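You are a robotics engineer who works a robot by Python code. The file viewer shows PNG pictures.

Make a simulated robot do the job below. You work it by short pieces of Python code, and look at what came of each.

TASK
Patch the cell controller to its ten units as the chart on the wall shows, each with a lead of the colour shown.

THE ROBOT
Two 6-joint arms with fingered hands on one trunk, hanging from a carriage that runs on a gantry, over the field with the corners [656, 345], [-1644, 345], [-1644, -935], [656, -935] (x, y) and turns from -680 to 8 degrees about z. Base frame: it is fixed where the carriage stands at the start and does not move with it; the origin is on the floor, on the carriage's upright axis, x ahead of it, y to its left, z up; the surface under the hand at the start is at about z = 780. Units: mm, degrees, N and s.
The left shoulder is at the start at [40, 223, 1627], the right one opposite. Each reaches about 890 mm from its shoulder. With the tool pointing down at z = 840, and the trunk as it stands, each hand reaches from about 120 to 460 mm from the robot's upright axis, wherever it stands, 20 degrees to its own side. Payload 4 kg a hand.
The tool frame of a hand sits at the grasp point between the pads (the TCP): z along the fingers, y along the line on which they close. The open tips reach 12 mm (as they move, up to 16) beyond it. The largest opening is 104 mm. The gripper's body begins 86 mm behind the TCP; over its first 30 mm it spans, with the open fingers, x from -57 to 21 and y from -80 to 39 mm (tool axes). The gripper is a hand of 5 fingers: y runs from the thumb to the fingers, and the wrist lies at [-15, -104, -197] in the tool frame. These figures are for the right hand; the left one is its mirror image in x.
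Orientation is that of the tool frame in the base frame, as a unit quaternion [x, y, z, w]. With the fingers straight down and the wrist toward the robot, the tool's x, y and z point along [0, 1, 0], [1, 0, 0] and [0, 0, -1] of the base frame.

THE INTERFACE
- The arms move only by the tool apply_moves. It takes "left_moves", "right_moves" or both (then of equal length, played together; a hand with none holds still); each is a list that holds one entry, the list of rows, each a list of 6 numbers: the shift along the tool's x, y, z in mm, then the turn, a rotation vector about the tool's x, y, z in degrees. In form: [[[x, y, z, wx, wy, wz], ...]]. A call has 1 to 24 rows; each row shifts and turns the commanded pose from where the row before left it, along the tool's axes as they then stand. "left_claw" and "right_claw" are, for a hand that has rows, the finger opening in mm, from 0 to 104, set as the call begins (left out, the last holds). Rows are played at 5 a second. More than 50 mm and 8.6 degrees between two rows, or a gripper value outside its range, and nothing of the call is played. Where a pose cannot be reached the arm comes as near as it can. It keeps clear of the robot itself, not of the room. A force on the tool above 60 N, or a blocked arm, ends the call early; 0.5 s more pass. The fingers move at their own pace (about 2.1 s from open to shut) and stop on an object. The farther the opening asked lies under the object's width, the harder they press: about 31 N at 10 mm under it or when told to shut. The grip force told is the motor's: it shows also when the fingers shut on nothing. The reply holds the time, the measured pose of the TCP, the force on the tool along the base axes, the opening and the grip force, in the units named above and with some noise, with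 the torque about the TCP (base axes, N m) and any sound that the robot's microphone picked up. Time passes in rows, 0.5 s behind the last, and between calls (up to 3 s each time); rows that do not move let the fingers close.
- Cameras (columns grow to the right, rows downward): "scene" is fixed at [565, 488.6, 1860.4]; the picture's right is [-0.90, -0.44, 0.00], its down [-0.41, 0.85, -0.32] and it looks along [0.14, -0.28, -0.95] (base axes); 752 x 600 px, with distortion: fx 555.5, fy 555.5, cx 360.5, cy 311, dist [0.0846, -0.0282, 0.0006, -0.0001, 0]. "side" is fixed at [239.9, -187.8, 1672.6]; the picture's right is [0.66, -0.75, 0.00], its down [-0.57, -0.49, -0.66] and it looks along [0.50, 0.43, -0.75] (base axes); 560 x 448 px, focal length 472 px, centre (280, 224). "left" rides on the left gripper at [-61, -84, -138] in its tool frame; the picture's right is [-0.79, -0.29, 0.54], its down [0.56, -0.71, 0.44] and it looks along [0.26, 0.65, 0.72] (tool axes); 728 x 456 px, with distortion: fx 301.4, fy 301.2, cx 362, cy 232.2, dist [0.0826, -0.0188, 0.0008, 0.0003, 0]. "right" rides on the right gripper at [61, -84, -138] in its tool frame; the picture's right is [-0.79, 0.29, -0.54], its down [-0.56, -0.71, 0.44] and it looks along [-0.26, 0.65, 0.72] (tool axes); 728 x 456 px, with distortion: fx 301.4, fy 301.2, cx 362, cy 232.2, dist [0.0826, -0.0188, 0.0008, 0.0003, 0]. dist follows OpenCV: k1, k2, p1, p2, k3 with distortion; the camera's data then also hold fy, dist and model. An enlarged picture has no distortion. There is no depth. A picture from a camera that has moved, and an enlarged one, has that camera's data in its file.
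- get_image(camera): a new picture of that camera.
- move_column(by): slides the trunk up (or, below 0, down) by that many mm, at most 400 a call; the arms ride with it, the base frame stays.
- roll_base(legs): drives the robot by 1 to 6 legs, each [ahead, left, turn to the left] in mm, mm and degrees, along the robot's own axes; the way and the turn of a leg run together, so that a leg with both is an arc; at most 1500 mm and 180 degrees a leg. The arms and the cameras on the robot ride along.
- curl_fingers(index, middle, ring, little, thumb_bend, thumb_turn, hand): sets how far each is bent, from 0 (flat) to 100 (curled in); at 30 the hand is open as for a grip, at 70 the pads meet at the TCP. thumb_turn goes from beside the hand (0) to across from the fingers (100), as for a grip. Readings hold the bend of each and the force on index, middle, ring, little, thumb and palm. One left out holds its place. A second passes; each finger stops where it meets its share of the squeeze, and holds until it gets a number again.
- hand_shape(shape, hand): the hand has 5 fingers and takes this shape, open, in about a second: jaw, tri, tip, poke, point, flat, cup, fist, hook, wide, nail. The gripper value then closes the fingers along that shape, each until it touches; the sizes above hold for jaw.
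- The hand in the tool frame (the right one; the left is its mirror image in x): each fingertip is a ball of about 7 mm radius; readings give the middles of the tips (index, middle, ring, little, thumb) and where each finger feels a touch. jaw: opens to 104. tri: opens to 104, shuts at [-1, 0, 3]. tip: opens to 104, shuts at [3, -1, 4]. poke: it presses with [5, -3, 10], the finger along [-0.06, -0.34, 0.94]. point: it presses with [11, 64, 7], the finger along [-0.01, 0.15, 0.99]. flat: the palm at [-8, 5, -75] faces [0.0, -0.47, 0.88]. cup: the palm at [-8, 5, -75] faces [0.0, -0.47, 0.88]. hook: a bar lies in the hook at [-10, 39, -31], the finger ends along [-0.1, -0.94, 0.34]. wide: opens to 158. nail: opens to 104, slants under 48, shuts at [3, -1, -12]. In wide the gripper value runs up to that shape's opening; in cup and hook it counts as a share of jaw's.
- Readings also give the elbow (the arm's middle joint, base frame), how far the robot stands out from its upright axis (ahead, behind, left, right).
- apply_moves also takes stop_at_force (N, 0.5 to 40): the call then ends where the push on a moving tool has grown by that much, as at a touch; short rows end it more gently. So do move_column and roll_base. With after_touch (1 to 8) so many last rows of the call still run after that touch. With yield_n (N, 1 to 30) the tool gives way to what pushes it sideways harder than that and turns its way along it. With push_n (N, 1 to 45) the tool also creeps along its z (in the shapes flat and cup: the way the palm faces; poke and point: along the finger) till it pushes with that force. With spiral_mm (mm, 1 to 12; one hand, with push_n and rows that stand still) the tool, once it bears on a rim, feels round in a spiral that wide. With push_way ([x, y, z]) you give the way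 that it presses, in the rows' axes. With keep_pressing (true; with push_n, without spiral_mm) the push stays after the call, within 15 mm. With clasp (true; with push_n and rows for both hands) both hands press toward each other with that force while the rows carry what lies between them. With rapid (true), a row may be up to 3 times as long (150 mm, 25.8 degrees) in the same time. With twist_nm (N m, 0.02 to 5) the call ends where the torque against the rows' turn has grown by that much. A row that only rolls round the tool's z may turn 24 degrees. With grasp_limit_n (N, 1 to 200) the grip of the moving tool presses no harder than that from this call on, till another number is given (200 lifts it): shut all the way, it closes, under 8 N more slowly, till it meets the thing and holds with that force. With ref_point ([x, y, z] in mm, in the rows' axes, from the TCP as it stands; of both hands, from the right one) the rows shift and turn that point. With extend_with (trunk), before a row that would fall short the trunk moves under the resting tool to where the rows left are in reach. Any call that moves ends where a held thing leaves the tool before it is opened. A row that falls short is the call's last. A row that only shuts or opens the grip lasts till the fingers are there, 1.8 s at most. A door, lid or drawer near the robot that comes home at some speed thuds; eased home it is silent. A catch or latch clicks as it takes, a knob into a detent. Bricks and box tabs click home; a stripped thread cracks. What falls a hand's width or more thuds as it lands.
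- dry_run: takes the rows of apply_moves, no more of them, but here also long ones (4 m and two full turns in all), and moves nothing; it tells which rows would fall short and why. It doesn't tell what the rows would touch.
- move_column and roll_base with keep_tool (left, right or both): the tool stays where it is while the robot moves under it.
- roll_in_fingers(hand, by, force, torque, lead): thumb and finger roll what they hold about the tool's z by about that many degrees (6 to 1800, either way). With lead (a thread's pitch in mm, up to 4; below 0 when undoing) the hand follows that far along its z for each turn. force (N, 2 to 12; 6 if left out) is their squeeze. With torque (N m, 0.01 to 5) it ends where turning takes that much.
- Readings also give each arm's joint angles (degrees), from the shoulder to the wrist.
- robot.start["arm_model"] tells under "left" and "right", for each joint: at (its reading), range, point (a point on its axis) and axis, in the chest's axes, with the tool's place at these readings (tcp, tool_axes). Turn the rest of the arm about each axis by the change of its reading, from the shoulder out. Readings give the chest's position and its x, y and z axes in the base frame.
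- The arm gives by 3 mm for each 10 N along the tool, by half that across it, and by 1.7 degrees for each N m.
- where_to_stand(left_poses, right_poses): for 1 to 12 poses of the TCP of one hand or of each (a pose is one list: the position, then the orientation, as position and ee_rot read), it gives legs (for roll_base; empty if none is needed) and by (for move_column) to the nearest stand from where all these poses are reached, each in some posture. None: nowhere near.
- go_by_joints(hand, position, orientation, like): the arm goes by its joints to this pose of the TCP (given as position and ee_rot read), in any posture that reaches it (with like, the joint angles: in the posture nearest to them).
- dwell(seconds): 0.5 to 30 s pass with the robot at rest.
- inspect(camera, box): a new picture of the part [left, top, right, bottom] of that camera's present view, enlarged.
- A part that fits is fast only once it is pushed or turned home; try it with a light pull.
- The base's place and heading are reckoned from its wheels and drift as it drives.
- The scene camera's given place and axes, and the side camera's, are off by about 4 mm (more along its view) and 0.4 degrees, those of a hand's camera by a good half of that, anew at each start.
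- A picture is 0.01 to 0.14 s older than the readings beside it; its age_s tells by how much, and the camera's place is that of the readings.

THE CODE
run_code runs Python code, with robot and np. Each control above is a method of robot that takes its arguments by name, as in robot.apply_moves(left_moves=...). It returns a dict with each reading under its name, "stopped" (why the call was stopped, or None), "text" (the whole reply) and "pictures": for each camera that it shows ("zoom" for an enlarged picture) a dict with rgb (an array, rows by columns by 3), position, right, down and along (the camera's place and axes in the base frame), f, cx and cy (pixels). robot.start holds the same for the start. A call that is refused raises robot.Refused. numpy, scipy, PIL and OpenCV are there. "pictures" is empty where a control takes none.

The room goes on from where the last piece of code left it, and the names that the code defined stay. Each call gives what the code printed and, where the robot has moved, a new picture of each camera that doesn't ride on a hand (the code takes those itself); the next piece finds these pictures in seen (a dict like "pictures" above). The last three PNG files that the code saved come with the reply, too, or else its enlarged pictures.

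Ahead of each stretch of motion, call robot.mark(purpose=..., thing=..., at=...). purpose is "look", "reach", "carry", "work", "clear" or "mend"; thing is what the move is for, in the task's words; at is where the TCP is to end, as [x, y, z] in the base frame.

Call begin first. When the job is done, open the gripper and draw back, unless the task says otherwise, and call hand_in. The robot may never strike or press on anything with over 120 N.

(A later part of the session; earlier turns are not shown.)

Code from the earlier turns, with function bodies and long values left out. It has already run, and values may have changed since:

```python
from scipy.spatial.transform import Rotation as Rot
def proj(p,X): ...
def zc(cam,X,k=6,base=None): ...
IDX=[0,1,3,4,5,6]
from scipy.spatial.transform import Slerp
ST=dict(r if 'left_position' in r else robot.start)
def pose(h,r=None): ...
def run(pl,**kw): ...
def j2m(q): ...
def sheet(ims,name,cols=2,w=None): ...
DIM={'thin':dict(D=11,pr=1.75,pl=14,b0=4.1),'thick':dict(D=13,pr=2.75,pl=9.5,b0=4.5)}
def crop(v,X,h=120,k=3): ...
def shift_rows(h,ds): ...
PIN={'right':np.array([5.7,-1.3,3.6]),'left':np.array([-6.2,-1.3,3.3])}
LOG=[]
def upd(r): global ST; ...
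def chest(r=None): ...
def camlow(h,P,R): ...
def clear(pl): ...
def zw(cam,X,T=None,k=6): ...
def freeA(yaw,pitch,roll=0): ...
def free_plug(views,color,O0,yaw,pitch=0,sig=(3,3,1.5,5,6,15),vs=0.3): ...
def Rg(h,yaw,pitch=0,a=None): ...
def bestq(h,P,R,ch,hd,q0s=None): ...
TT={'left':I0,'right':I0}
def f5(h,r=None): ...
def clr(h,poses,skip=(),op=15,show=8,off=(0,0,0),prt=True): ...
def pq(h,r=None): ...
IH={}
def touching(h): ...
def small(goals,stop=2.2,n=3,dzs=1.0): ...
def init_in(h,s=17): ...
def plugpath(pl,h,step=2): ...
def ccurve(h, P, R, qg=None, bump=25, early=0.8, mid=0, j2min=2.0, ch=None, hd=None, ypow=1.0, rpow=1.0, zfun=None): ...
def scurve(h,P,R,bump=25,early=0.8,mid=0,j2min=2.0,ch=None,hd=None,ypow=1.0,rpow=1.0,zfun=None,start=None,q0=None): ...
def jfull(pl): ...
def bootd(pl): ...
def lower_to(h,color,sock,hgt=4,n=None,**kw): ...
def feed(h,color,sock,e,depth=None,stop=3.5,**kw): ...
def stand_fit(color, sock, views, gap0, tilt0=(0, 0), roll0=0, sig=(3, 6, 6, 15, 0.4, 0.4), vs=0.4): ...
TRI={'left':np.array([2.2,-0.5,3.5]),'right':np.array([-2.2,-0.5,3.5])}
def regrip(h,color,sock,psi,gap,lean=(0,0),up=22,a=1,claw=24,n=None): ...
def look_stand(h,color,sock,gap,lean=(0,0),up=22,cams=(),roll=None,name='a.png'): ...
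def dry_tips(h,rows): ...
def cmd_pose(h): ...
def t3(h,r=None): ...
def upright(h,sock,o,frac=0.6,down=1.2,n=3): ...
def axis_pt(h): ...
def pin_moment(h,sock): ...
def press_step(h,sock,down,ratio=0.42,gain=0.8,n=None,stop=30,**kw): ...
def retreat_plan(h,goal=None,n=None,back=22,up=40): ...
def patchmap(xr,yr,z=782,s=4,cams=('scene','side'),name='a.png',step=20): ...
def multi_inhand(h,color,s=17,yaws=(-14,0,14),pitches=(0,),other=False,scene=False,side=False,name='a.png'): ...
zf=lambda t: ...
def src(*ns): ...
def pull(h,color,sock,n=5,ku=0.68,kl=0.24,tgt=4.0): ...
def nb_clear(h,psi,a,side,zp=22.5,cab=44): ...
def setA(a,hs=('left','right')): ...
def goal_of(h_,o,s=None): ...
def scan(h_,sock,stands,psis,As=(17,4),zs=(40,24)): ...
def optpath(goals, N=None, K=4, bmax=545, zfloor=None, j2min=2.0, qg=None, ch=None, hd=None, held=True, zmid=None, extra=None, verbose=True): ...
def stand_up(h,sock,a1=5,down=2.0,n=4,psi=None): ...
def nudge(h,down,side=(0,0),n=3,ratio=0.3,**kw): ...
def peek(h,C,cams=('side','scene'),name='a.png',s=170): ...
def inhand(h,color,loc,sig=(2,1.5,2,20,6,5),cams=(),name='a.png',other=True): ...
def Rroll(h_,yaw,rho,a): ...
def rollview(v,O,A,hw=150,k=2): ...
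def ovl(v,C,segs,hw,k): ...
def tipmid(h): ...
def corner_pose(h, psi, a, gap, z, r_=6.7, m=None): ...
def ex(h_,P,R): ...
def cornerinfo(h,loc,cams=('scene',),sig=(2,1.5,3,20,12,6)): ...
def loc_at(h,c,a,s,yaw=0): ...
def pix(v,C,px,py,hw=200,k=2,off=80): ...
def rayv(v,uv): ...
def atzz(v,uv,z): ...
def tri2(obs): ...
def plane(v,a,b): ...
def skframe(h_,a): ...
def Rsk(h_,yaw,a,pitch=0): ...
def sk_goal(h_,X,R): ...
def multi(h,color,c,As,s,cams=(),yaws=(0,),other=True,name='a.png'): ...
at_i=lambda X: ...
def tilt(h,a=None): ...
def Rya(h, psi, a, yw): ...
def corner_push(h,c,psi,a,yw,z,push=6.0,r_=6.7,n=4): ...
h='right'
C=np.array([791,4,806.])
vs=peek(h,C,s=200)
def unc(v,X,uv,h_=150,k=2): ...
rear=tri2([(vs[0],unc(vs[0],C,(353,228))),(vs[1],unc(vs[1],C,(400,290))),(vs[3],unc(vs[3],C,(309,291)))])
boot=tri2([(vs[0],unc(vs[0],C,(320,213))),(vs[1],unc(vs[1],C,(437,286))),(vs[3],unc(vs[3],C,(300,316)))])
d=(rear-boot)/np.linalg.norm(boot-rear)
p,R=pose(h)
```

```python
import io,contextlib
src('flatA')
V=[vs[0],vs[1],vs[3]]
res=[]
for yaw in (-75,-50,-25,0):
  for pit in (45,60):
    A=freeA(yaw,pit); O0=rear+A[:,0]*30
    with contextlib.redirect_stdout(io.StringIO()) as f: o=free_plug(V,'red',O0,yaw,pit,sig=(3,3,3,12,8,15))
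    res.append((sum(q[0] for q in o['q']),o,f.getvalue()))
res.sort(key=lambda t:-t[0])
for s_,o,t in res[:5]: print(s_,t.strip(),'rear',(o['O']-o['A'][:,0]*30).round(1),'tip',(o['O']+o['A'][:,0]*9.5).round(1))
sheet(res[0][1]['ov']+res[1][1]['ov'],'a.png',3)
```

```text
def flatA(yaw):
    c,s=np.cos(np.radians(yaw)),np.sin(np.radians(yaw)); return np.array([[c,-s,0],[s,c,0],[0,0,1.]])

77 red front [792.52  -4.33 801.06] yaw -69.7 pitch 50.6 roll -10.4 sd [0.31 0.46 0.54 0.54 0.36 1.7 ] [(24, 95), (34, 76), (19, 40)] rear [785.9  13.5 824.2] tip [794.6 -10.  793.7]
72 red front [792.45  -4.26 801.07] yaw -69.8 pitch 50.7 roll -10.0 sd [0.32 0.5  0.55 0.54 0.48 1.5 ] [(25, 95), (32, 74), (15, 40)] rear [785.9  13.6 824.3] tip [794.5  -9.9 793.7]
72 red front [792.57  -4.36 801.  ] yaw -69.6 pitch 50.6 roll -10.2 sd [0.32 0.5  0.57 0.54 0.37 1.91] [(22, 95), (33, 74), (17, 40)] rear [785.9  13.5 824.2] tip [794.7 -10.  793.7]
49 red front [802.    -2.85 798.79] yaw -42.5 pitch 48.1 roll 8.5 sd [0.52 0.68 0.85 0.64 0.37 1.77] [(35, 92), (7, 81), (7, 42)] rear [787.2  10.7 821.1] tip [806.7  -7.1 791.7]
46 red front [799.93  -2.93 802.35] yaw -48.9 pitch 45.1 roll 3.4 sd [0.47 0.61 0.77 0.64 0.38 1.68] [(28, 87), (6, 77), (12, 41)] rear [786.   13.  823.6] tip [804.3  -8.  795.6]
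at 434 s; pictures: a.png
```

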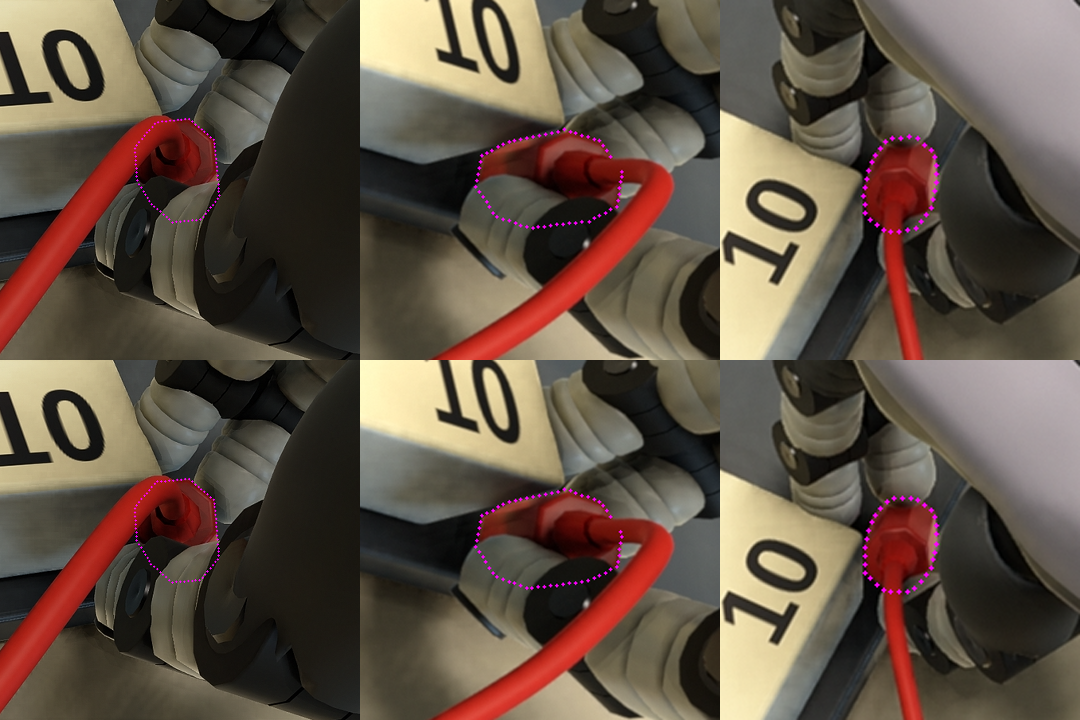

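```python
h='right'
p,R=pose(h)
robot.mark(purpose='mend',thing='red plug, grip it anew with three fingers',at=[float(v) for v in p+[0.5,-5,0]])
r=upd(robot.apply_moves(right_moves=shift_rows(h,[[0,-2.5,0],[0.3,-1.5,0],[0.2,-1,0],[0,0,0],[0,0,0]]),right_claw=0,grasp_limit_n=6))
f5(h); t3(h); pq('left')
C=pose(h)[0]+pose(h)[1]@TRI[h]
vs=peek(h,C,s=170)
```

```text
right t 435.2 w 9.6 ff [0.7, 2.6, 0.0, 0.0, 2.1, 0.0] F [0.4, -1.4, 0.3] grip pt [790.6   3.4 812.7] []
   tips [[5.8, 11.2, 3.3], [-10.7, 11.2, 3.3], [-0.2, -10.0, 1.9]] touch [[10.2, 6.8, 2.9], [-8.5, 6.8, 6.0], [-0.8, -7.1, 1.0]] tq [-0.03, -0.02, -0.01]
  left t 435.2 w 8.0 ff 7.6 7.6 F [-0.5, -0.4, 0.1] tips [[-6.1, 11.8, 3.7], [-6.1, -10.8, 5.2]]  I off(up-side,axial) [-0.2  0.4] T off(up-side,axial) [-0.2 -1.6] pinch [743.9 297.1 924.6]
at 435 s; pictures: scene, side, a.png
```

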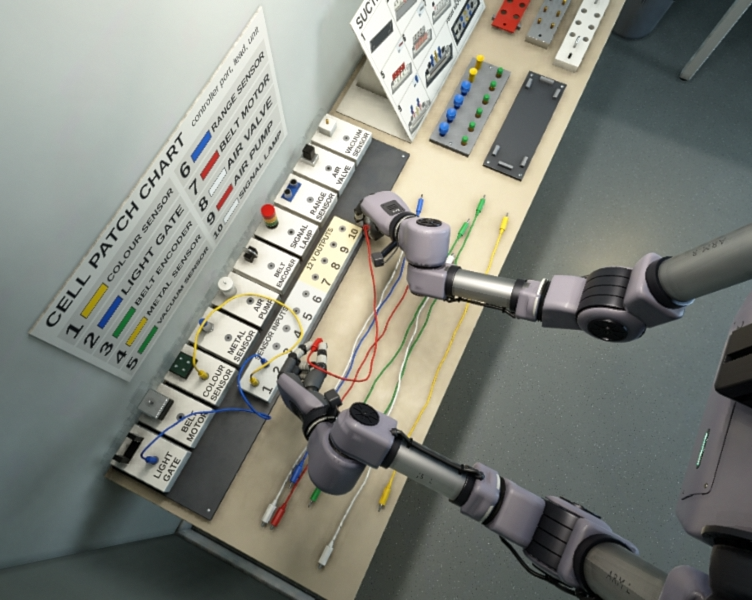

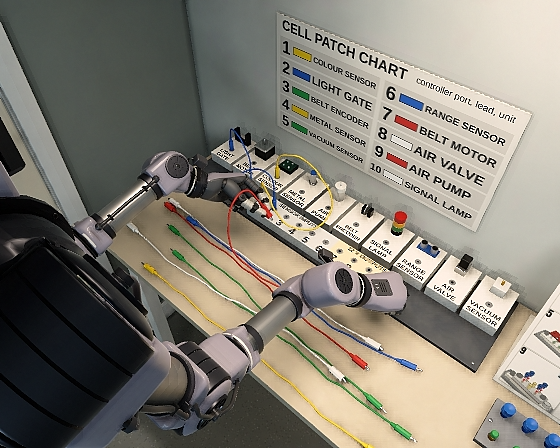

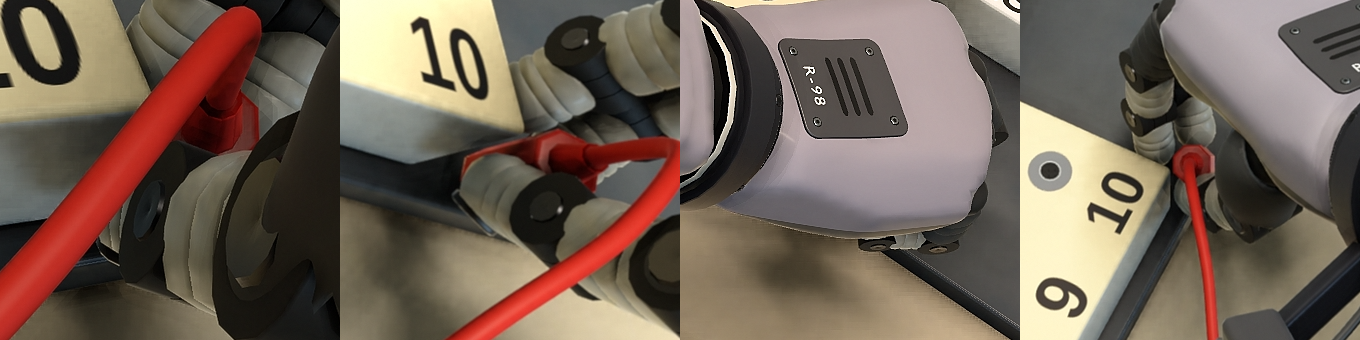

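```python
o=multi('right','red',(-2.5,0,3.3),(5,18,30),19,cams=('scene',),yaws=(0,10,20))
```

```text
right x [ -5.37   0.91   1.46 -15.76   4.95   1.61  -0.12   0.92  -0.31] sd [0.85 0.4  0.13 1.87 0.32 0.53 0.37 0.5  0.53] [(14, 100), (35, 81), (15, 34)] 
   tip [793.68  -9.47 792.89] dir [ 0.14 -0.43 -0.89] tilt 27.0 in tool: O [-9.05  3.32 14.78] d [-0.41  0.17  0.9 ]
   a=25 yaw 10 tips behind front [15.1  8.3 17.4] tips off axis [ 8.7 -6.3  2.6]
at 435 s; pictures: a.png
```

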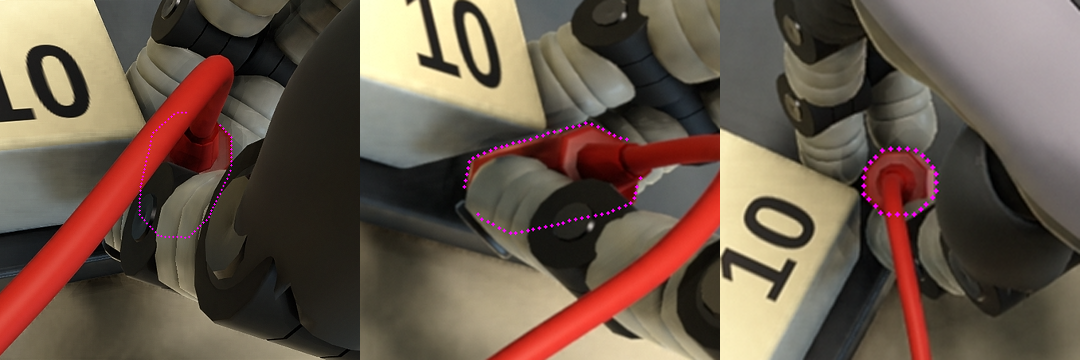

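```python
h='right'
p,R=pose(h); X0=p+R@TRI[h]; X1=np.array([790.0,-2,820.3])
R1=R@Rot.from_rotvec(np.radians([0,-9,0])).as_matrix()
dw=(o['tip']-X1); dw/=np.linalg.norm(dw); print('plug dir in tool',(R1.T@dw).round(2),'tool z',R1[:,2].round(2))
sl=Slerp([0,1],Rot.from_matrix(np.array([R,R1])))
out=[(X0+(X1-X0)*t-sl(t).as_matrix()@TRI[h],sl(t).as_matrix()) for t in (0,0.35,0.75,1)]
jfull({h:out})
robot.mark(purpose='mend',thing='red plug, grip it higher with three fingers',at=[float(v) for v in out[-1][0]])
r=run({h:out},right_claw=12.7); f5(h); t3(h)
r=upd(robot.apply_moves(right_moves=shift_rows(h,[[0,0,0]]*3),right_claw=0,grasp_limit_n=14)); f5(h); t3(h)
o=multi('right','red',(-2.5,0,3.3),(0,10,20),19,cams=('scene',),yaws=(0,10))
```

```text
plug dir in tool [-0.14  0.04  0.99] tool z [ 0.18 -0.13 -0.98]
  right 4 rows; end q [ 14. -10.  58. -60. -43.  72.] j2 margin 0.9 err 0.0 min|q6| 35 max joint step 3 row max 4 mm 3.6 deg
  right t 436.4 w 11.4 ff [0.0, 0.2, 0.0, 0.0, 0.3, 0.0] F [0.1, -0.3, 0.8] grip pt [789.   -1.1 819. ] []
   tips [[6.5, 12.5, 3.0], [-9.7, 13.2, 3.8], [0.8, -11.5, 2.7]] touch [None, None, None] tq [0.02, 0.03, -0.02]
  right t 437.6 w 6.3 ff [0.8, 2.6, 0.0, 0.1, 2.9, 0.0] F [0.1, 0.2, -0.2] grip pt [789.   -1.1 818.9] []
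   tips [[5.8, 4.9, 2.3], [-10.1, 10.0, 5.0], [1.0, -10.1, 2.3]] touch [[0.9, 2.7, 2.1], [-7.8, 5.4, 4.5], [-0.9, -7.8, 0.5]] tq [0.01, 0.0, 0.0]
right x [ -3.47   0.9    2.65  26.02 -17.72  -4.8   -0.11   0.18  -0.12] sd [0.94 0.48 0.39 1.88 0.37 0.68 0.31 0.56 0.53] [(21, 107), (29, 90), (7, 38)] 
   tip [788.08 -15.97 796.41] dir [ 0.02 -0.39 -0.92] tilt 22.9 in tool: O [-10.32   1.54  17.89] d [-0.3   0.05  0.95]
   a=18 yaw 3 tips behind front [19.6 11.9 18.9] tips off axis [10.6 -3.7  6. ]
at 438 s; pictures: scene, side, a.png
```

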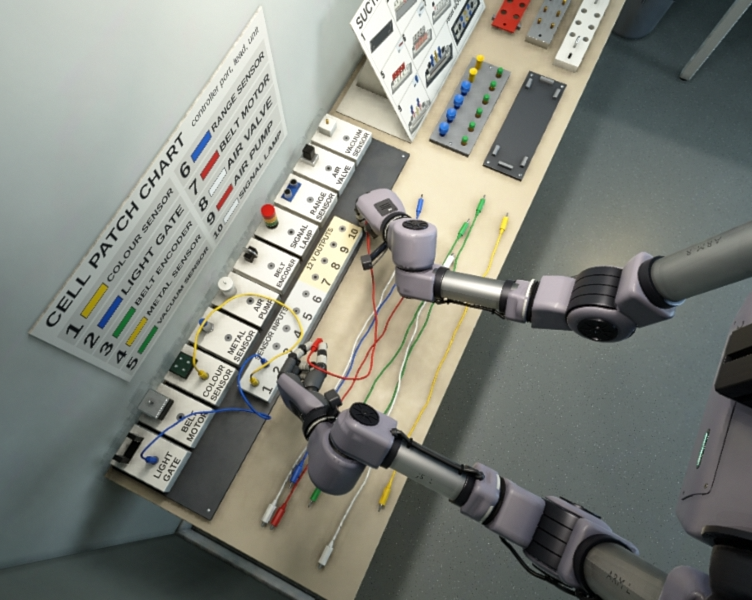

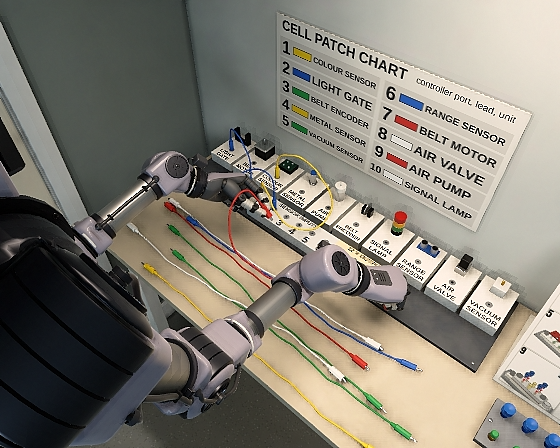

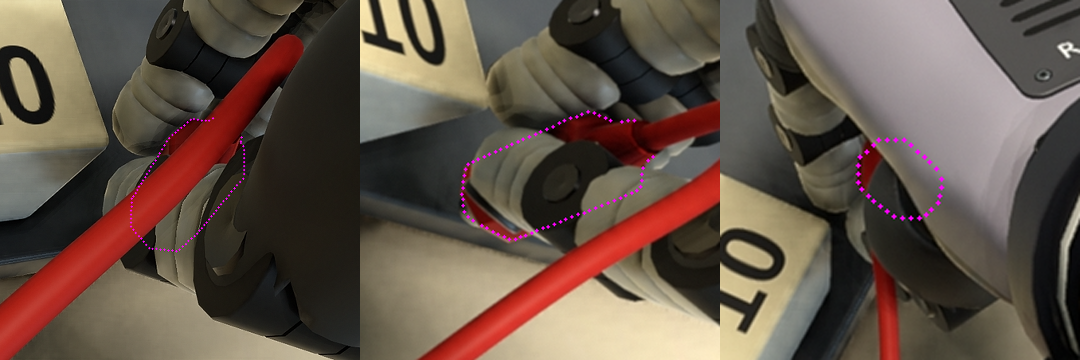

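```python
r=robot.get_image(camera='right'); 
print({k:v for k,v in r.items() if k.startswith('right') and k not in ('right_joints',)})
print(r['text'][:1500])
# history of tri grips
for e in LOG[-400:]:
    pass
print(type(LOG),len(LOG)); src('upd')
```

```text
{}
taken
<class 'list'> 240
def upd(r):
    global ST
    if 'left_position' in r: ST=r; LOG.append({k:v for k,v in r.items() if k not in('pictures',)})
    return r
at 438 s; pictures: none, as the robot has not moved
```

```python
for i,e in enumerate(LOG):
    for h in ('left','right'):
        ff=e.get(h+'_finger forces')
        if ff and ff[1]>1.0 and ff[4]>1.0:
            T=e[h+'_fingertips']
            print(i,h[0],'t%.0f'%e['time_s'],'w',e[h+'_gripper_width'],'gf',e.get(h+'_grip_force',e.get(h+'_gripper_force')),ff[:2],ff[4],'F',e[h+'_force'],T[0],T[1],T[4],'snap' if 'snap' in e['text'] else '')
print(LOG[-1]['text'][-1800:])
```

```text
51 l t120 w 0.7 gf 17.7 [10.1, 10.7] 17.0 F [0.0, -0.2, 0.0] [-4.9, 6.6, 5.2] [9.6, 7.0, 4.1] [0.7, -10.5, 3.2] 
52 l t122 w 0.1 gf 25.2 [13.4, 19.3] 23.0 F [-1.1, -0.7, 3.6] [-5.7, 2.6, 2.7] [9.8, 6.8, 3.3] [-0.9, -9.5, 2.8] 
55 l t128 w 1.7 gf 8.3 [5.3, 5.8] 7.9 F [1.2, 0.0, 0.1] [-6.1, 3.7, 3.6] [10.6, 8.1, 3.9] [-0.2, -11.9, 2.9] 
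56 l t130 w 1.7 gf 11.8 [6.8, 8.2] 10.5 F [1.1, -0.2, 0.3] [-6.1, 3.7, 3.6] [10.6, 8.1, 3.9] [-0.2, -11.9, 2.9] 
83 l t180 w 2.3 gf 28.6 [14.9, 16.7] 36.0 F [-8.5, -3.7, 25.9] [-5.6, 6.9, 3.3] [10.2, 4.9, 3.4] [-0.8, -10.6, 1.3] 
84 l t180 w 2.4 gf 28.1 [16.3, 17.1] 31.4 F [-0.3, -0.8, 21.5] [-6.3, 6.3, 4.1] [10.8, 5.7, 3.0] [-0.1, -9.9, 2.2] 
85 l t182 w 2.4 gf 28.6 [18.5, 20.0] 30.9 F [-1.7, -1.2, 20.9] [-6.3, 6.3, 4.1] [10.8, 5.7, 3.0] [-0.3, -8.8, 1.7] 
86 l t182 w 1.5 gf 27.9 [18.8, 19.6] 27.3 F [0.3, 0.0, 8.5] [-6.8, 7.0, 4.0] [10.6, 6.3, 4.1] [-0.3, -8.8, 1.7] 
90 l t188 w 0.0 gf 5.2 [0.0, 15.1] 23.6 F [-4.7, -3.8, 22.3] [-5.1, -2.9, 2.1] [10.0, -2.2, 0.1] [1.9, -3.2, 1.6] 
97 l t198 w 3.2 gf 16.6 [8.6, 2.5] 11.3 F [-0.5, 0.0, -0.3] [-5.6, 8.8, 4.7] [10.3, -3.2, 0.0] [-0.6, -10.9, 2.4] 
98 l t199 w 0.1 gf 28.2 [17.4, 10.9] 29.0 F [-4.9, -3.0, 16.7] [-5.6, 8.8, 4.7] [10.2, -5.9, -0.9] [0.8, -8.3, -0.4] 
99 l t200 w 0.1 gf 14.1 [12.1, 6.7] 14.4 F [-1.3, -2.6, 0.6] [-5.8, 10.1, 4.7] [10.2, -5.1, 1.0] [0.6, -8.1, 2.0] 
100 l t201 w 0.1 gf 13.9 [11.0, 6.8] 12.9 F [-1.5, -3.8, -0.2] [-5.8, 10.1, 4.7] [10.2, -5.1, 1.0] [0.6, -8.1, 2.0] 
139 l t264 w 6.4 gf 12.1 [4.3, 5.2] 8.7 F [0.2, -0.8, 0.8] [-6.0, 8.2, 4.2] [10.3, 9.4, 3.5] [0.2, -8.6, 1.8] 
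140 l t266 w 5.7 gf 12.2 [5.8, 7.2] 9.2 F [0.9, -0.2, 4.8] [-6.4, 7.9, 3.2] [9.3, 9.4, 4.1] [0.2, -8.6, 1.8] 
141 l t267 w 3.6 gf 31.4 [17.7, 24.7] 30.0 F [-0.3, 0.1, 13.9] [-5.7, 7.3, 3.2] [9.2, 9.3, 4.5] [1.3, -4.7, 1.4] 
142 l t268 w 3.4 gf 30.7 [18.5, 27.4] 28.1 F [2.1, 1.5, 18.8] [-6.0, 5.9, 3.1] [9.2, 11.3, 4.2] [1.3, -4.7, 1.4] snap
143 l t269 w 4.6 gf 16.7 [14.5, 15.9] 15.7 F [-3.0, -1.6, 2.2] [-6.0, 5.9, 3.1] [9.2, 11.3, 4.2] [0.8, -6.1, 1.7] 
144 l t270 w 3.5 gf 15.9 [12.2, 16.1] 10.9 F [1.1, 1.0, -2.6] [-6.3, 6.9, 2.4] [10.5, 10.8, 5.1] [0.8, -6.1, 1.7] 
163 r t310 w 2.2 gf 11.7 [1.4, 1.4] 4.0 F [-1.4, 0.0, -0.5] [6.1, 8.2, 4.2] [-10.1, 9.1, 3.8] [-0.5, -10.6, 3.0] 
164 r t311 w 1.7 gf 30.7 [17.5, 17.2] 37.3 F [-3.7, -0.8, 17.2] [6.1, 8.2, 4.2] [-10.1, 9.1, 3.8] [-0.9, -5.9, 2.6] 
165 r t312 w 2.0 gf 31.0 [21.0, 21.1] 38.9 F [-3.0, 0.3, 28.7] [6.6, 10.0, 3.7] [-10.1, 9.1, 3.8] [-1.0, -4.7, 1.8] 
166 r t313 w 2.2 gf 31.1 [22.0, 26.4] 30.8 F [5.6, 0.1, 16.3] [6.3, 10.7, 3.4] [-8.8, 9.7, 4.0] [-1.0, -4.7, 1.8] snap
167 r t314 w 0.5 gf 16.1 [12.2, 15.5] 13.4 F [4.8, -1.5, -0.3] [5.1, 10.9, 4.8] [-10.0, 11.1, 5.3] [-0.7, -5.0, 3.9] 
168 r t315 w 0.5 gf 15.8 [11.4, 12.9] 13.8 F [2.2, 0.0, -1.0] [5.1, 10.9, 4.8] [-10.0, 11.1, 5.3] [-1.6, -5.8, 2.6] 
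195 r t360 w 10.5 gf 9.3 [4.9, 4.0] 8.5 F [-0.6, 0.1, 2.1] [5.3, 11.5, 5.1] [-10.3, 10.2, 4.0] [-0.2, -12.8, 1.6] 
196 r t361 w 10.3 gf 9.4 [4.1, 3.7] 7.9 F [-0.6, 0.5, -1.5] [5.9, 11.1, 4.3] [-9.5, 9.9, 3.4] [-0.2, -12.8, 1.6] 
197 r t362 w 10.4 gf 9.7 [3.8, 4.5] 8.3 F [-0.9, -0.7, 0.8] [5.9, 11.1, 4.3] [-9.5, 9.9, 3.4] [-0.2, -12.8, 1.6] 
200 r t367 w 7.9 gf 9.9 [4.4, 3.7] 8.9 F [0.1, 0.0, 3.0] [6.8, 12.2, 3.8] [-10.3, 11.5, 4.5] [0.3, -11.4, 2.8] 
201 r t368 w 7.8 gf 10.1 [3.8, 3.6] 7.8 F [-0.4, 1.0, 0.1] [6.8, 12.2, 3.8] [-10.3, 11.5, 4.5] [0.3, -11.4, 2.8] 
202 r t370 w 7.8 gf 10.2 [3.9, 3.6] 7.8 F [-0.3, 0.7, -1.1] [6.8, 12.2, 3.8] [-10.3, 11.5, 4.5] [0.3, -11.4, 2.8] 
235 r t432 w 1.0 gf 15.9 [7.9, 13.5] 15.9 F [1.4, -6.6, 0.0] [5.4, 8.0, 4.5] [-9.4, 9.0, 5.9] [3.9, -5.8, 2.0] 
237 r t435 w 9.6 gf 4.0 [0.7, 2.6] 2.1 F [0.4, -1.4, 0.3] [5.8, 11.2, 3.3] [-10.7, 11.2, 3.3] [-0.2, -10.0, 1.9] 
239 r t438 w 6.3 gf 8.4 [0.8, 2.6] 2.9 F [0.1, 0.2, -0.2] [5.8, 4.9, 2.3] [-10.1, 10.0, 5.0] [1.0, -10.1, 2.3] 
time_s: 437.6
left_position: [742.5, 303.1, 920.5]
left_ee_rot: [0.466, 0.719, -0.393, 0.333]
left_force: [-1.2, -0.5, -1.0]
left_mean force: [0.1, -0.27, 0.01]
left_ft_torque: [-0.01, 0.01, 0.02]
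left_gripper_width: 8.0
left_grip_force: 7.8
left_shape: fingers
left_bend: [66.0, 93.0, 95.0, 96.0, 70.0, 97.0]
left_finger forces: [7.7, 0.0, 0.1, 0.0, 7.6, 0.0]
left_fingertips: [[-6.1, 11.8, 3.7], [10.1, -13.0, -44.7], [26.0, -7.9, -55.0], [42.5, -9.9, -62.8], [-6.1, -10.8, 5.2]]
left_touch: [[-5.7, 7.5, 4.5], -, -, -, [-7.0, -6.6, 4.0]]
left_joint angles: [3.0, -9.1, 0.0, 95.1, 32.9, -55.8, 33.3]
left_elbow: [300.7, 411.0, 1053.6]
right_position: [790.1, 0.8, 822.4]
right_ee_rot: [0.891, 0.44, 0.052, 0.096]
right_force: [0.1, 0.2, -0.2]
right_mean force: [-0.11, -0.17, 0.01]
right_ft_torque: [0.01, 0.0, 0.0]
right_gripper_width: 6.3
right_grip_force: 8.4
right_shape: tri
right_bend: [71.0, 68.0, 96.0, 97.0, 67.0, 100.0]
right_finger forces: [0.8, 2.6, 0.0, 0.1, 2.9, 0.0]
right_fingertips: [[5.8, 4.9, 2.3], [-10.1, 10.0, 5.0], [-25.8, -7.4, -57.0], [-41.6, -10.1, -63.4], [1.0, -10.1, 2.3]]
right_touch: [[0.9, 2.7, 2.1], [-7.8, 5.4, 4.5], -, -, [-0.9, -7.8, 0.5]]
right_joint angles: [14.1, -10.5, 0.0, 57.4, -60.2, -43.0, 72.3]
right_elbow: [363.5, 81.4, 1071.3]
right joints allow a turn about the tool's z of: [0.0, -140.0]
trunk travel left (down, up): [-566.0, 234.0]
robot x, y, heading: [211.3, 239.7, -0.1]
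stands out: [611.0, 94.0, 287.0, 292.0]
chest position: [212.8, 240.4, 1392.2]
chest axes: [[1.0, 0.0001, 0.0], [-0.0001, 1.0, 0.0], [0.0, 0.0, 1.0]]
at 438 s; pictures: none, as the robot has not moved
```

```python
r=upd(robot.dwell(seconds=0.5)); f5('right'); t3('right'); print(r['right_grip_force'],r['right_bend'])
o=multi('right','red',(-4,0,3.3),(5,18,30),17,cams=('scene',),yaws=(0,10))
```

```text
right t 438.9 w 2.7 ff [4.9, 7.2, 0.1, 0.0, 9.3, 0.0] F [0.3, 0.3, 0.9] grip pt [789.   -1.1 818.9] []
   tips [[5.5, 4.2, 3.0], [-10.1, 10.0, 5.0], [1.4, -6.9, 2.6]] touch [[3.1, 1.2, 1.4], [-8.1, 7.0, 4.5], [0.0, -4.5, 1.9]] tq [0.0, -0.04, 0.01]
13.7 [71.0, 68.0, 100.0, 100.0, 68.0, 100.0]
right x [ -0.66   1.39   2.25 -11.5   14.27  -0.2   -0.01   0.3   -0.49] sd [1.44 0.92 0.21 2.73 0.5  0.87 0.32 0.69 0.55] [(11, 119), (23, 97), (3, 41)] 
   tip [787.25 -14.63 795.5 ] dir [-0.02 -0.31 -0.95] tilt 18.2 in tool: O [-10.23   0.82  18.  ] d [-0.27 -0.04  0.96]
   a=16 yaw -2 tips behind front [18.8 12.9 17.7] tips off axis [11.1 -3.4  7. ]
at 439 s; pictures: scene, side, a.png
```

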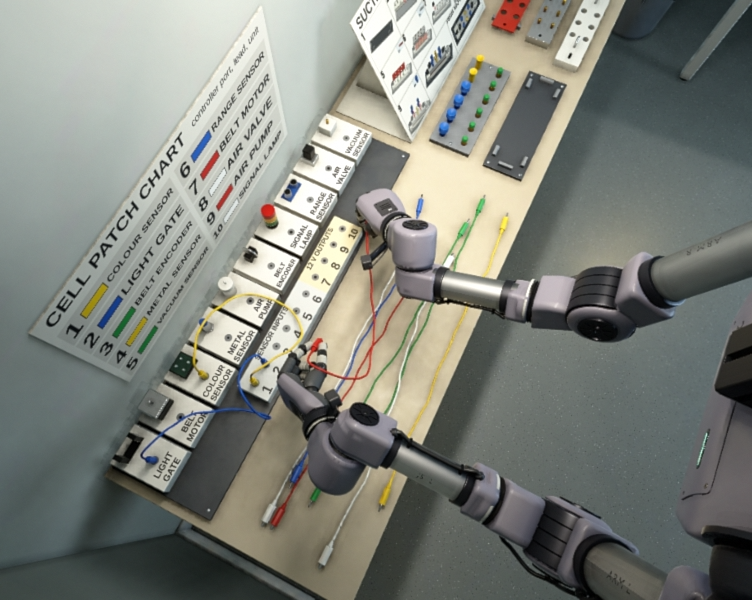

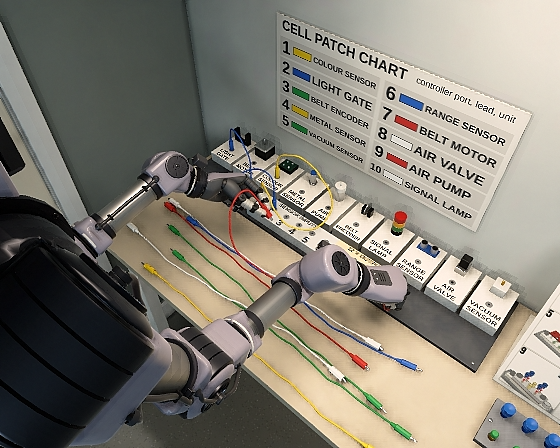

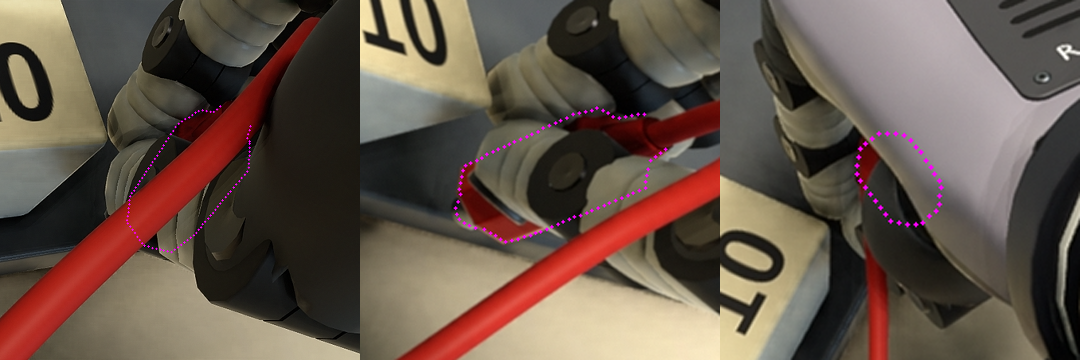

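```python
print(DIM)
for i,e in enumerate(LOG):
    if i<172: continue
    h='right'; p=np.array(e[h+'_position']); R=Rot.from_quat(e[h+'_ee_rot']).as_matrix(); P=p+R@PIN[h]
    if P[2]<800: print(i,'t%.0f'%e['time_s'],P.round(1),'z',R[:,2].round(2),e[h+'_shape'],e[h+'_bend'],e[h+'_finger forces'][0],e[h+'_finger forces'][4],'base',e['robot x, y, heading'],'w',e[h+'_gripper_width'])
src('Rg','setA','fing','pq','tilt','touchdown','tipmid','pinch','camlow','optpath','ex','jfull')
```

```text
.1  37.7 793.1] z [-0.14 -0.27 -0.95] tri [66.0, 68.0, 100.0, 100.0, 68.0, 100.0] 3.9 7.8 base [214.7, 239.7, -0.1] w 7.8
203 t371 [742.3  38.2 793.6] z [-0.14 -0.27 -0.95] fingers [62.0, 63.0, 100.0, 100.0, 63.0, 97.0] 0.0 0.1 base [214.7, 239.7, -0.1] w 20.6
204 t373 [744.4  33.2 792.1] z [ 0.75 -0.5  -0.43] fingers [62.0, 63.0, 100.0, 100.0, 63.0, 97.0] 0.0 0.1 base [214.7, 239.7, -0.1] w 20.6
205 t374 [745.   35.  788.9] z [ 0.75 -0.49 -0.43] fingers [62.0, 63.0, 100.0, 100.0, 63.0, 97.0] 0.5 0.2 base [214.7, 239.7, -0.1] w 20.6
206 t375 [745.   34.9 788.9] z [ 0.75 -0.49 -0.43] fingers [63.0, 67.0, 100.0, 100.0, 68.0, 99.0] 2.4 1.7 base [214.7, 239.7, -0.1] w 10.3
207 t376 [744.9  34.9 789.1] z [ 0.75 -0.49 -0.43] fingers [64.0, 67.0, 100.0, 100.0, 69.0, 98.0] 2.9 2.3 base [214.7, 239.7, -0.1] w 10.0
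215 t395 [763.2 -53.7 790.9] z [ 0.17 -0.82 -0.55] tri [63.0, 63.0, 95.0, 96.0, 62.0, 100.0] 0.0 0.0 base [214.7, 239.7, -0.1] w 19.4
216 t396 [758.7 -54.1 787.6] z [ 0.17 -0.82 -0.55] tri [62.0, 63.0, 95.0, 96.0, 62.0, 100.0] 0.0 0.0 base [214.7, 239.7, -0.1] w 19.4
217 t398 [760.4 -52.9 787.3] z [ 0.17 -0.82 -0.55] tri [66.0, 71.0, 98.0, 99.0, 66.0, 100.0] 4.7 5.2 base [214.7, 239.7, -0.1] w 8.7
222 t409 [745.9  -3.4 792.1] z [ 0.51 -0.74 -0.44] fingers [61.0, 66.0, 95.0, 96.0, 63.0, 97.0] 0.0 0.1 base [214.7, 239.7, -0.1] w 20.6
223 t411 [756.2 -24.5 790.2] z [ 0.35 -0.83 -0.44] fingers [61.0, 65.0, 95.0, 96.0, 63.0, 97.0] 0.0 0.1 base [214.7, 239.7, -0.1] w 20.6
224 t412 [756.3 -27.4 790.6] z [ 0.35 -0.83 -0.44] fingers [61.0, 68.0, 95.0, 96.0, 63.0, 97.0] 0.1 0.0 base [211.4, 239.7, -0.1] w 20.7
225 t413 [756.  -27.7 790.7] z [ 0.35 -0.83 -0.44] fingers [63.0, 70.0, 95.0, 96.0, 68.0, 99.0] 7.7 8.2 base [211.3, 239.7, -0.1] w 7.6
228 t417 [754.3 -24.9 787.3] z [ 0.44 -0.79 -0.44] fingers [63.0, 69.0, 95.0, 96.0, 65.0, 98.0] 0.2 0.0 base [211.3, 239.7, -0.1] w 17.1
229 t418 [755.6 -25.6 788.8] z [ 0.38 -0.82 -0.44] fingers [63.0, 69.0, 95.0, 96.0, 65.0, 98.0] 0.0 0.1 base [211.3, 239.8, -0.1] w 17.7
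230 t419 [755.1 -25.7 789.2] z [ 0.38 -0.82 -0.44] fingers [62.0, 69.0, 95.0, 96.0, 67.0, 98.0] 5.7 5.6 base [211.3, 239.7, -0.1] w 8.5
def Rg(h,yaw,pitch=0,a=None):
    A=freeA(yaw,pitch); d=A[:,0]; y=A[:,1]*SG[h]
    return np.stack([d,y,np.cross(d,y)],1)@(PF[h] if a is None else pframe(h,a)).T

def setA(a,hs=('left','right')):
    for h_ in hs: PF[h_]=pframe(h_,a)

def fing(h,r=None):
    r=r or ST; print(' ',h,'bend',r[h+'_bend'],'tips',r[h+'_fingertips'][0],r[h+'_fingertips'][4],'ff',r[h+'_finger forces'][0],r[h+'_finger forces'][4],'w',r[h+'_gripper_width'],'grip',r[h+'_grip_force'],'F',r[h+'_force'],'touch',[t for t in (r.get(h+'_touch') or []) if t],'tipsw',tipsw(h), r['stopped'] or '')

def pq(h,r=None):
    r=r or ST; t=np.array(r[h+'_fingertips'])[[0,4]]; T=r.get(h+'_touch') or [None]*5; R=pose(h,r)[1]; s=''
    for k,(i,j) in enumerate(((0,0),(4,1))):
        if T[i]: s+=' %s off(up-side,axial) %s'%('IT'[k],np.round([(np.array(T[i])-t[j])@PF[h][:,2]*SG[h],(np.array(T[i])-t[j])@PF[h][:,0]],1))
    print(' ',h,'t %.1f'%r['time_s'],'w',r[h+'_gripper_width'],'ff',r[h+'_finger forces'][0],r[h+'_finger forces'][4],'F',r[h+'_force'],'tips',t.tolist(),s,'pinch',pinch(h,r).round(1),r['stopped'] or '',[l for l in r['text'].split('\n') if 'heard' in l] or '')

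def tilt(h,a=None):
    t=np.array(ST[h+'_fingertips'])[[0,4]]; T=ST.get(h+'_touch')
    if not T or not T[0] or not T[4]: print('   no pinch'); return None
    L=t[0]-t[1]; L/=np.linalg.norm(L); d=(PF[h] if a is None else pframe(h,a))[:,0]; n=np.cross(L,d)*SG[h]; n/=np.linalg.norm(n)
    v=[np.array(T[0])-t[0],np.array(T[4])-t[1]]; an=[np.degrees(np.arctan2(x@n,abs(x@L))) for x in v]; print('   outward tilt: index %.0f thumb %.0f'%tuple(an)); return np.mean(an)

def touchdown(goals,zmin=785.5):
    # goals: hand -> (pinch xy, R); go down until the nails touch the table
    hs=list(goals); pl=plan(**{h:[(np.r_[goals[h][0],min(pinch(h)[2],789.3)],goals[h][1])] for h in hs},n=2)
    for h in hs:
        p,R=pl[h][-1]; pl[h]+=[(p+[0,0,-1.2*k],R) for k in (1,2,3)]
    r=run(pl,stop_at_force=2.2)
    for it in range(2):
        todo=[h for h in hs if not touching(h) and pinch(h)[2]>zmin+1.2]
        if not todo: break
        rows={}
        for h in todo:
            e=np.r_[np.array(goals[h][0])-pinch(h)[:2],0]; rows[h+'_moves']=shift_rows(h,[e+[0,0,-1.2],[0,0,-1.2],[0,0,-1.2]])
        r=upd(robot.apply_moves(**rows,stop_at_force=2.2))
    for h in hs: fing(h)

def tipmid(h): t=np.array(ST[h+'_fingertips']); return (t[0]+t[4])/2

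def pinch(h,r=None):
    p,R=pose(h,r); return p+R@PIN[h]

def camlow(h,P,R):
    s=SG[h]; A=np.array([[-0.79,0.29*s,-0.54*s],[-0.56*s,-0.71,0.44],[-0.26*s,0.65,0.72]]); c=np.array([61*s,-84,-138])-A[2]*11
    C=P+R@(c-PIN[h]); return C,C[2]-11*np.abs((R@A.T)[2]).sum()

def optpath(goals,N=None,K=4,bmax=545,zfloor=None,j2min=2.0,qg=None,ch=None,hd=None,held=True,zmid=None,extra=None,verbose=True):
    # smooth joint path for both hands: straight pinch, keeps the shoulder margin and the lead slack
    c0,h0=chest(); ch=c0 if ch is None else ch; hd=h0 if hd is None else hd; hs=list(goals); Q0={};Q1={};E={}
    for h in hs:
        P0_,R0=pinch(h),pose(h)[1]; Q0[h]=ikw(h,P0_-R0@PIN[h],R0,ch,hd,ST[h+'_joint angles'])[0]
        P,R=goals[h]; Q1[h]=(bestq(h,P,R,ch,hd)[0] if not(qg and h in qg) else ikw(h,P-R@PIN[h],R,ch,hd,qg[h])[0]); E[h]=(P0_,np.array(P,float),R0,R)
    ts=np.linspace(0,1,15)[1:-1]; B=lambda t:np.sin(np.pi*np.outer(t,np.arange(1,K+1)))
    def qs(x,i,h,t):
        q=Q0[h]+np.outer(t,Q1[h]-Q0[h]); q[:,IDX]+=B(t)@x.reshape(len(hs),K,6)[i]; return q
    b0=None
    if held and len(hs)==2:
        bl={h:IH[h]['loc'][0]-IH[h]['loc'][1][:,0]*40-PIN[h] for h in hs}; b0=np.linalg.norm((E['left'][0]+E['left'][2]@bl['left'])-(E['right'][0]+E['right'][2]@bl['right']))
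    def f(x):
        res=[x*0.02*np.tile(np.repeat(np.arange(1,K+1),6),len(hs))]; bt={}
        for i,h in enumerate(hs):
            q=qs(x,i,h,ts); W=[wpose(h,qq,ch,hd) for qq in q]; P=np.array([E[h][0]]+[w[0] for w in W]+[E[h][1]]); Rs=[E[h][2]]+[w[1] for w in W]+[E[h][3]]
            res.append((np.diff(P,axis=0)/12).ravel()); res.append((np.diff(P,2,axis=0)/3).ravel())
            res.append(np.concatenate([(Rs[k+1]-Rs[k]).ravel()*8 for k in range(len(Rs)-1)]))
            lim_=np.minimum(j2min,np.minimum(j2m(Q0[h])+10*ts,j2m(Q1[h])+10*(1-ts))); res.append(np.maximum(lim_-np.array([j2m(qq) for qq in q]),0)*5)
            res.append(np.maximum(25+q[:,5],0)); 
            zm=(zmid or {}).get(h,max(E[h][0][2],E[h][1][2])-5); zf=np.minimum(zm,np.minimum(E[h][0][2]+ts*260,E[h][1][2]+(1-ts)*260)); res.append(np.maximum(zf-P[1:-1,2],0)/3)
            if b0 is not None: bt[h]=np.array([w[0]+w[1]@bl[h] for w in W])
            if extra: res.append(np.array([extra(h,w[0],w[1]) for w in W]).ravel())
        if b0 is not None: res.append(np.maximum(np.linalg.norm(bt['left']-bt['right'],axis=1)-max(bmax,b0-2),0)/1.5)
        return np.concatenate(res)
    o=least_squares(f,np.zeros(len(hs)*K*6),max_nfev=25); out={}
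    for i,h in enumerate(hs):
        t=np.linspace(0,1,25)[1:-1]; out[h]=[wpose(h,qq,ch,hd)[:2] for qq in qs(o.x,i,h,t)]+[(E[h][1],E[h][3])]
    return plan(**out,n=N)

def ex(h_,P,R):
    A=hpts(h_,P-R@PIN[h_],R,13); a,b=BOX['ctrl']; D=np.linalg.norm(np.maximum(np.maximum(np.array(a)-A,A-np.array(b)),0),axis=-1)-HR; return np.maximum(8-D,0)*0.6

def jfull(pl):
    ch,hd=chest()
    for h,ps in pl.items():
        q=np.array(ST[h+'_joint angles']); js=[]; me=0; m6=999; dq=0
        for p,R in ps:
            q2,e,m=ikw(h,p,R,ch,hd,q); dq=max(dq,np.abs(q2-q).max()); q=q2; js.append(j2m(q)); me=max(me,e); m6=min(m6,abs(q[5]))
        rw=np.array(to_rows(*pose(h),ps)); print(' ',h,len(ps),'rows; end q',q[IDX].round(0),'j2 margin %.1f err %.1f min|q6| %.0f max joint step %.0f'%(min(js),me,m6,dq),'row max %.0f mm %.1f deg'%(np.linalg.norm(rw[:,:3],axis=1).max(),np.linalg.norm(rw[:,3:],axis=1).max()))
at 439 s; pictures: none, as the robot has not moved
```

```python
print(DIM); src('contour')
hL='left'; pL,RL=pose(hL); O,A=IH[hL]['loc']; Cl=pL+RL@(O-A[:,0]*28)
v1=zw('left',Cl,TT['left'],5); v2=zc('side',Cl,6); v3=zc('scene',[656,-35,787],6); v4=zw('right',[656,-35,787],TT['right'],6)
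sheet([crop(v1,Cl,200,2),crop(v2,Cl,200,2)],'a.png',2)
```

```text
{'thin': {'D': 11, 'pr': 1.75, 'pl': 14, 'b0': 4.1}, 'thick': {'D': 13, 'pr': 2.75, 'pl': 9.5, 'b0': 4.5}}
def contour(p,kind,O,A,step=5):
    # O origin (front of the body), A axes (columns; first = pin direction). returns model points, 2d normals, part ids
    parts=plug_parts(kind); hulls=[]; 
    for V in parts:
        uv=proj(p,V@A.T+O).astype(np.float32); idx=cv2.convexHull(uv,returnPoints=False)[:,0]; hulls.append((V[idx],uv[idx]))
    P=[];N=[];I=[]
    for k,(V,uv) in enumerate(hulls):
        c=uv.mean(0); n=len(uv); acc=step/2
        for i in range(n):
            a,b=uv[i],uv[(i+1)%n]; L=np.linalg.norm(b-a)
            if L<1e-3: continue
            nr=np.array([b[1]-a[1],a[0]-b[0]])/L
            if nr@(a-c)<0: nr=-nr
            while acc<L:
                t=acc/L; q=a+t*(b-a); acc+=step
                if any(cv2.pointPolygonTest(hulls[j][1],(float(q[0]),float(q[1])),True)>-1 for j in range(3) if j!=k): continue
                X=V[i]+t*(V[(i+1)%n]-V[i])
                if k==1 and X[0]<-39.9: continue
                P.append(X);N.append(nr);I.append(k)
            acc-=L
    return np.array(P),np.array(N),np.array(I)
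at 439 s; pictures: a.png
```

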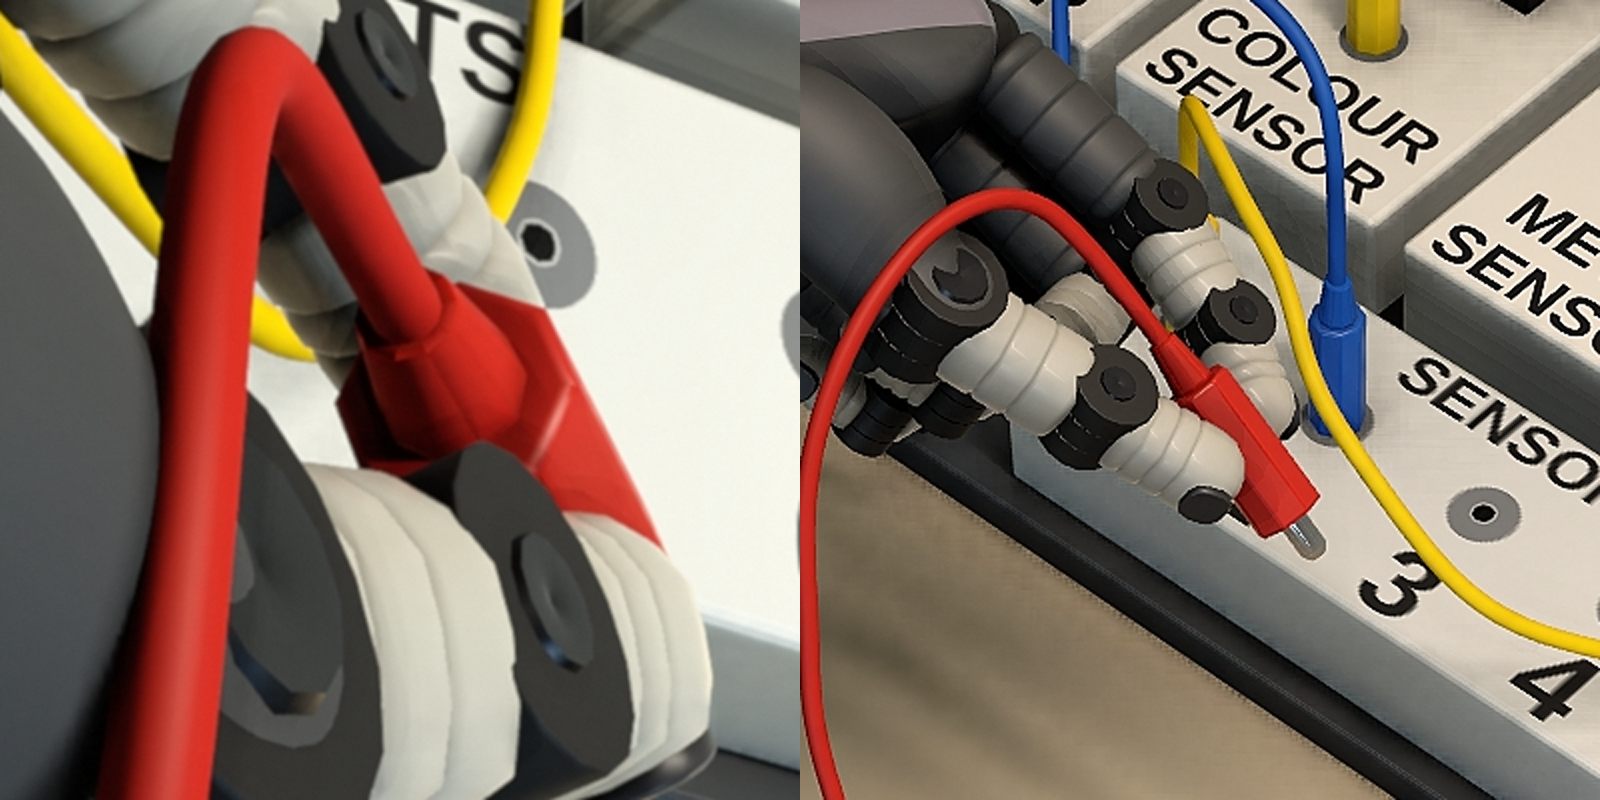

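```python
h='right'
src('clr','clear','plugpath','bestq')
O,A=IH[h]['loc']; tipl=O+A[:,0]*9.5
for yaw in (-62,-68,-75):
  for a in (50,26):
    R=Rg(h,yaw,0,a); P=np.array([754,-32,790.]) if a==50 else np.array([748,-15,788.])
    q=bestq(h,P,R,*chest())
    print(yaw,a,'q',np.round(q[0][IDX]),'j2',round(j2m(q[0]),1),'pin',(P+R@(tipl-PIN[h])).round(1),'cam',camlow(h,P,R)[1].round(1))
```

```text
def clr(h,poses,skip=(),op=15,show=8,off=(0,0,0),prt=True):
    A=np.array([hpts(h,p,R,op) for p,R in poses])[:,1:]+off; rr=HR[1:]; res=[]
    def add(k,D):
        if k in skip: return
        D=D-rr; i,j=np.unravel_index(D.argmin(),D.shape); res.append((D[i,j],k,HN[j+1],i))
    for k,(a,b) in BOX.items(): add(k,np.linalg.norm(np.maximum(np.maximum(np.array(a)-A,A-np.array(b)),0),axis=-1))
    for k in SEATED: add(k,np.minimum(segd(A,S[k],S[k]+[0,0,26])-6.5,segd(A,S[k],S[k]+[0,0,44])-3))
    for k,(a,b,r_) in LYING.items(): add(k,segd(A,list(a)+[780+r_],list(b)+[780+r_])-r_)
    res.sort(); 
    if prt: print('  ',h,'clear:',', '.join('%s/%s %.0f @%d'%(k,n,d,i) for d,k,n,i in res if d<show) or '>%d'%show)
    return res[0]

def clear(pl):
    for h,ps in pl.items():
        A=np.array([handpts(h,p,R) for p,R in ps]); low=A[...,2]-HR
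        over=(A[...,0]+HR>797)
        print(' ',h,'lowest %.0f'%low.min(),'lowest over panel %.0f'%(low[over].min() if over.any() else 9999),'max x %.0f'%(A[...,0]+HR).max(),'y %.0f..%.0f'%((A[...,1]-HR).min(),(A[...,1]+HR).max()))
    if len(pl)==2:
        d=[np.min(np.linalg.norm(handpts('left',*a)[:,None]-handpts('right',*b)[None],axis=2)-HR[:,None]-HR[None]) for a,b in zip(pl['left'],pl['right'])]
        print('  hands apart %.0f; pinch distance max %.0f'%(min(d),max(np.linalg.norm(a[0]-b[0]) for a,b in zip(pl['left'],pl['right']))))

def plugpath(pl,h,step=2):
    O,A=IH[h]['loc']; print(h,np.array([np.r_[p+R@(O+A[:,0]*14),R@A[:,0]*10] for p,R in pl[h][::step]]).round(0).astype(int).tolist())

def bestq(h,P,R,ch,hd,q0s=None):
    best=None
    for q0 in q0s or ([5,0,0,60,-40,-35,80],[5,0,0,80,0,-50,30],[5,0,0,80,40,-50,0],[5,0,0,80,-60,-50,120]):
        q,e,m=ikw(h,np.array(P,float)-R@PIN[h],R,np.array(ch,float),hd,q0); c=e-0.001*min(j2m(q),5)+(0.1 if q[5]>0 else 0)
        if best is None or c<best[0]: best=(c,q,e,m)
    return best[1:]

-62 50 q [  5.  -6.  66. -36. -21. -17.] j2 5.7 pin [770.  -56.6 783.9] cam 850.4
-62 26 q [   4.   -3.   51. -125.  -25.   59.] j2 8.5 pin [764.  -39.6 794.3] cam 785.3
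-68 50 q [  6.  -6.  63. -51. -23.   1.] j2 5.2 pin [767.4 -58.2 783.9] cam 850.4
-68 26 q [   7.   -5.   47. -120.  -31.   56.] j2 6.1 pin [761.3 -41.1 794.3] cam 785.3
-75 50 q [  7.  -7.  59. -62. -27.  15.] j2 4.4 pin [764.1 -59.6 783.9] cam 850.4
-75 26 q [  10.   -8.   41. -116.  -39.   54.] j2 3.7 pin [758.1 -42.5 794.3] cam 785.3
at 439 s; pictures: none, as the robot has not moved
```

```python
h='right'
R=Rg(h,-73,0,50); P=np.array([752,-32,789.8])
pl=optpath({h:(P+[0,0,9],R)},zmid={h:818},extra=ex)
pl[h]+=[(P+[0,0,dz]-R@PIN[h],R) for dz in (3,0)]
jfull(pl); clr(h,pl[h],op=9,show=10); clear(pl)
print(np.array([p+R_@tipl for p,R_ in pl[h]]).round(0).astype(int).tolist())
```

```text
right 12 rows; end q [  6.  -7.  61. -59. -26.  11.] j2 margin 1.4 err 0.0 min|q6| 26 max joint step 10 row max 16 mm 7.2 deg
   right clear: table/itip 3 @11, ctrl/iPIP 8 @10
  right lowest 782 lowest over panel 816 max x 826 y -72..133
[[784, -21, 799], [778, -33, 805], [774, -42, 812], [771, -47, 817], [769, -52, 821], [767, -55, 824], [765, -57, 823], [764, -58, 817], [764, -59, 802], [763, -59, 793], [763, -59, 787], [763, -59, 784]]
at 439 s; pictures: none, as the robot has not moved
```

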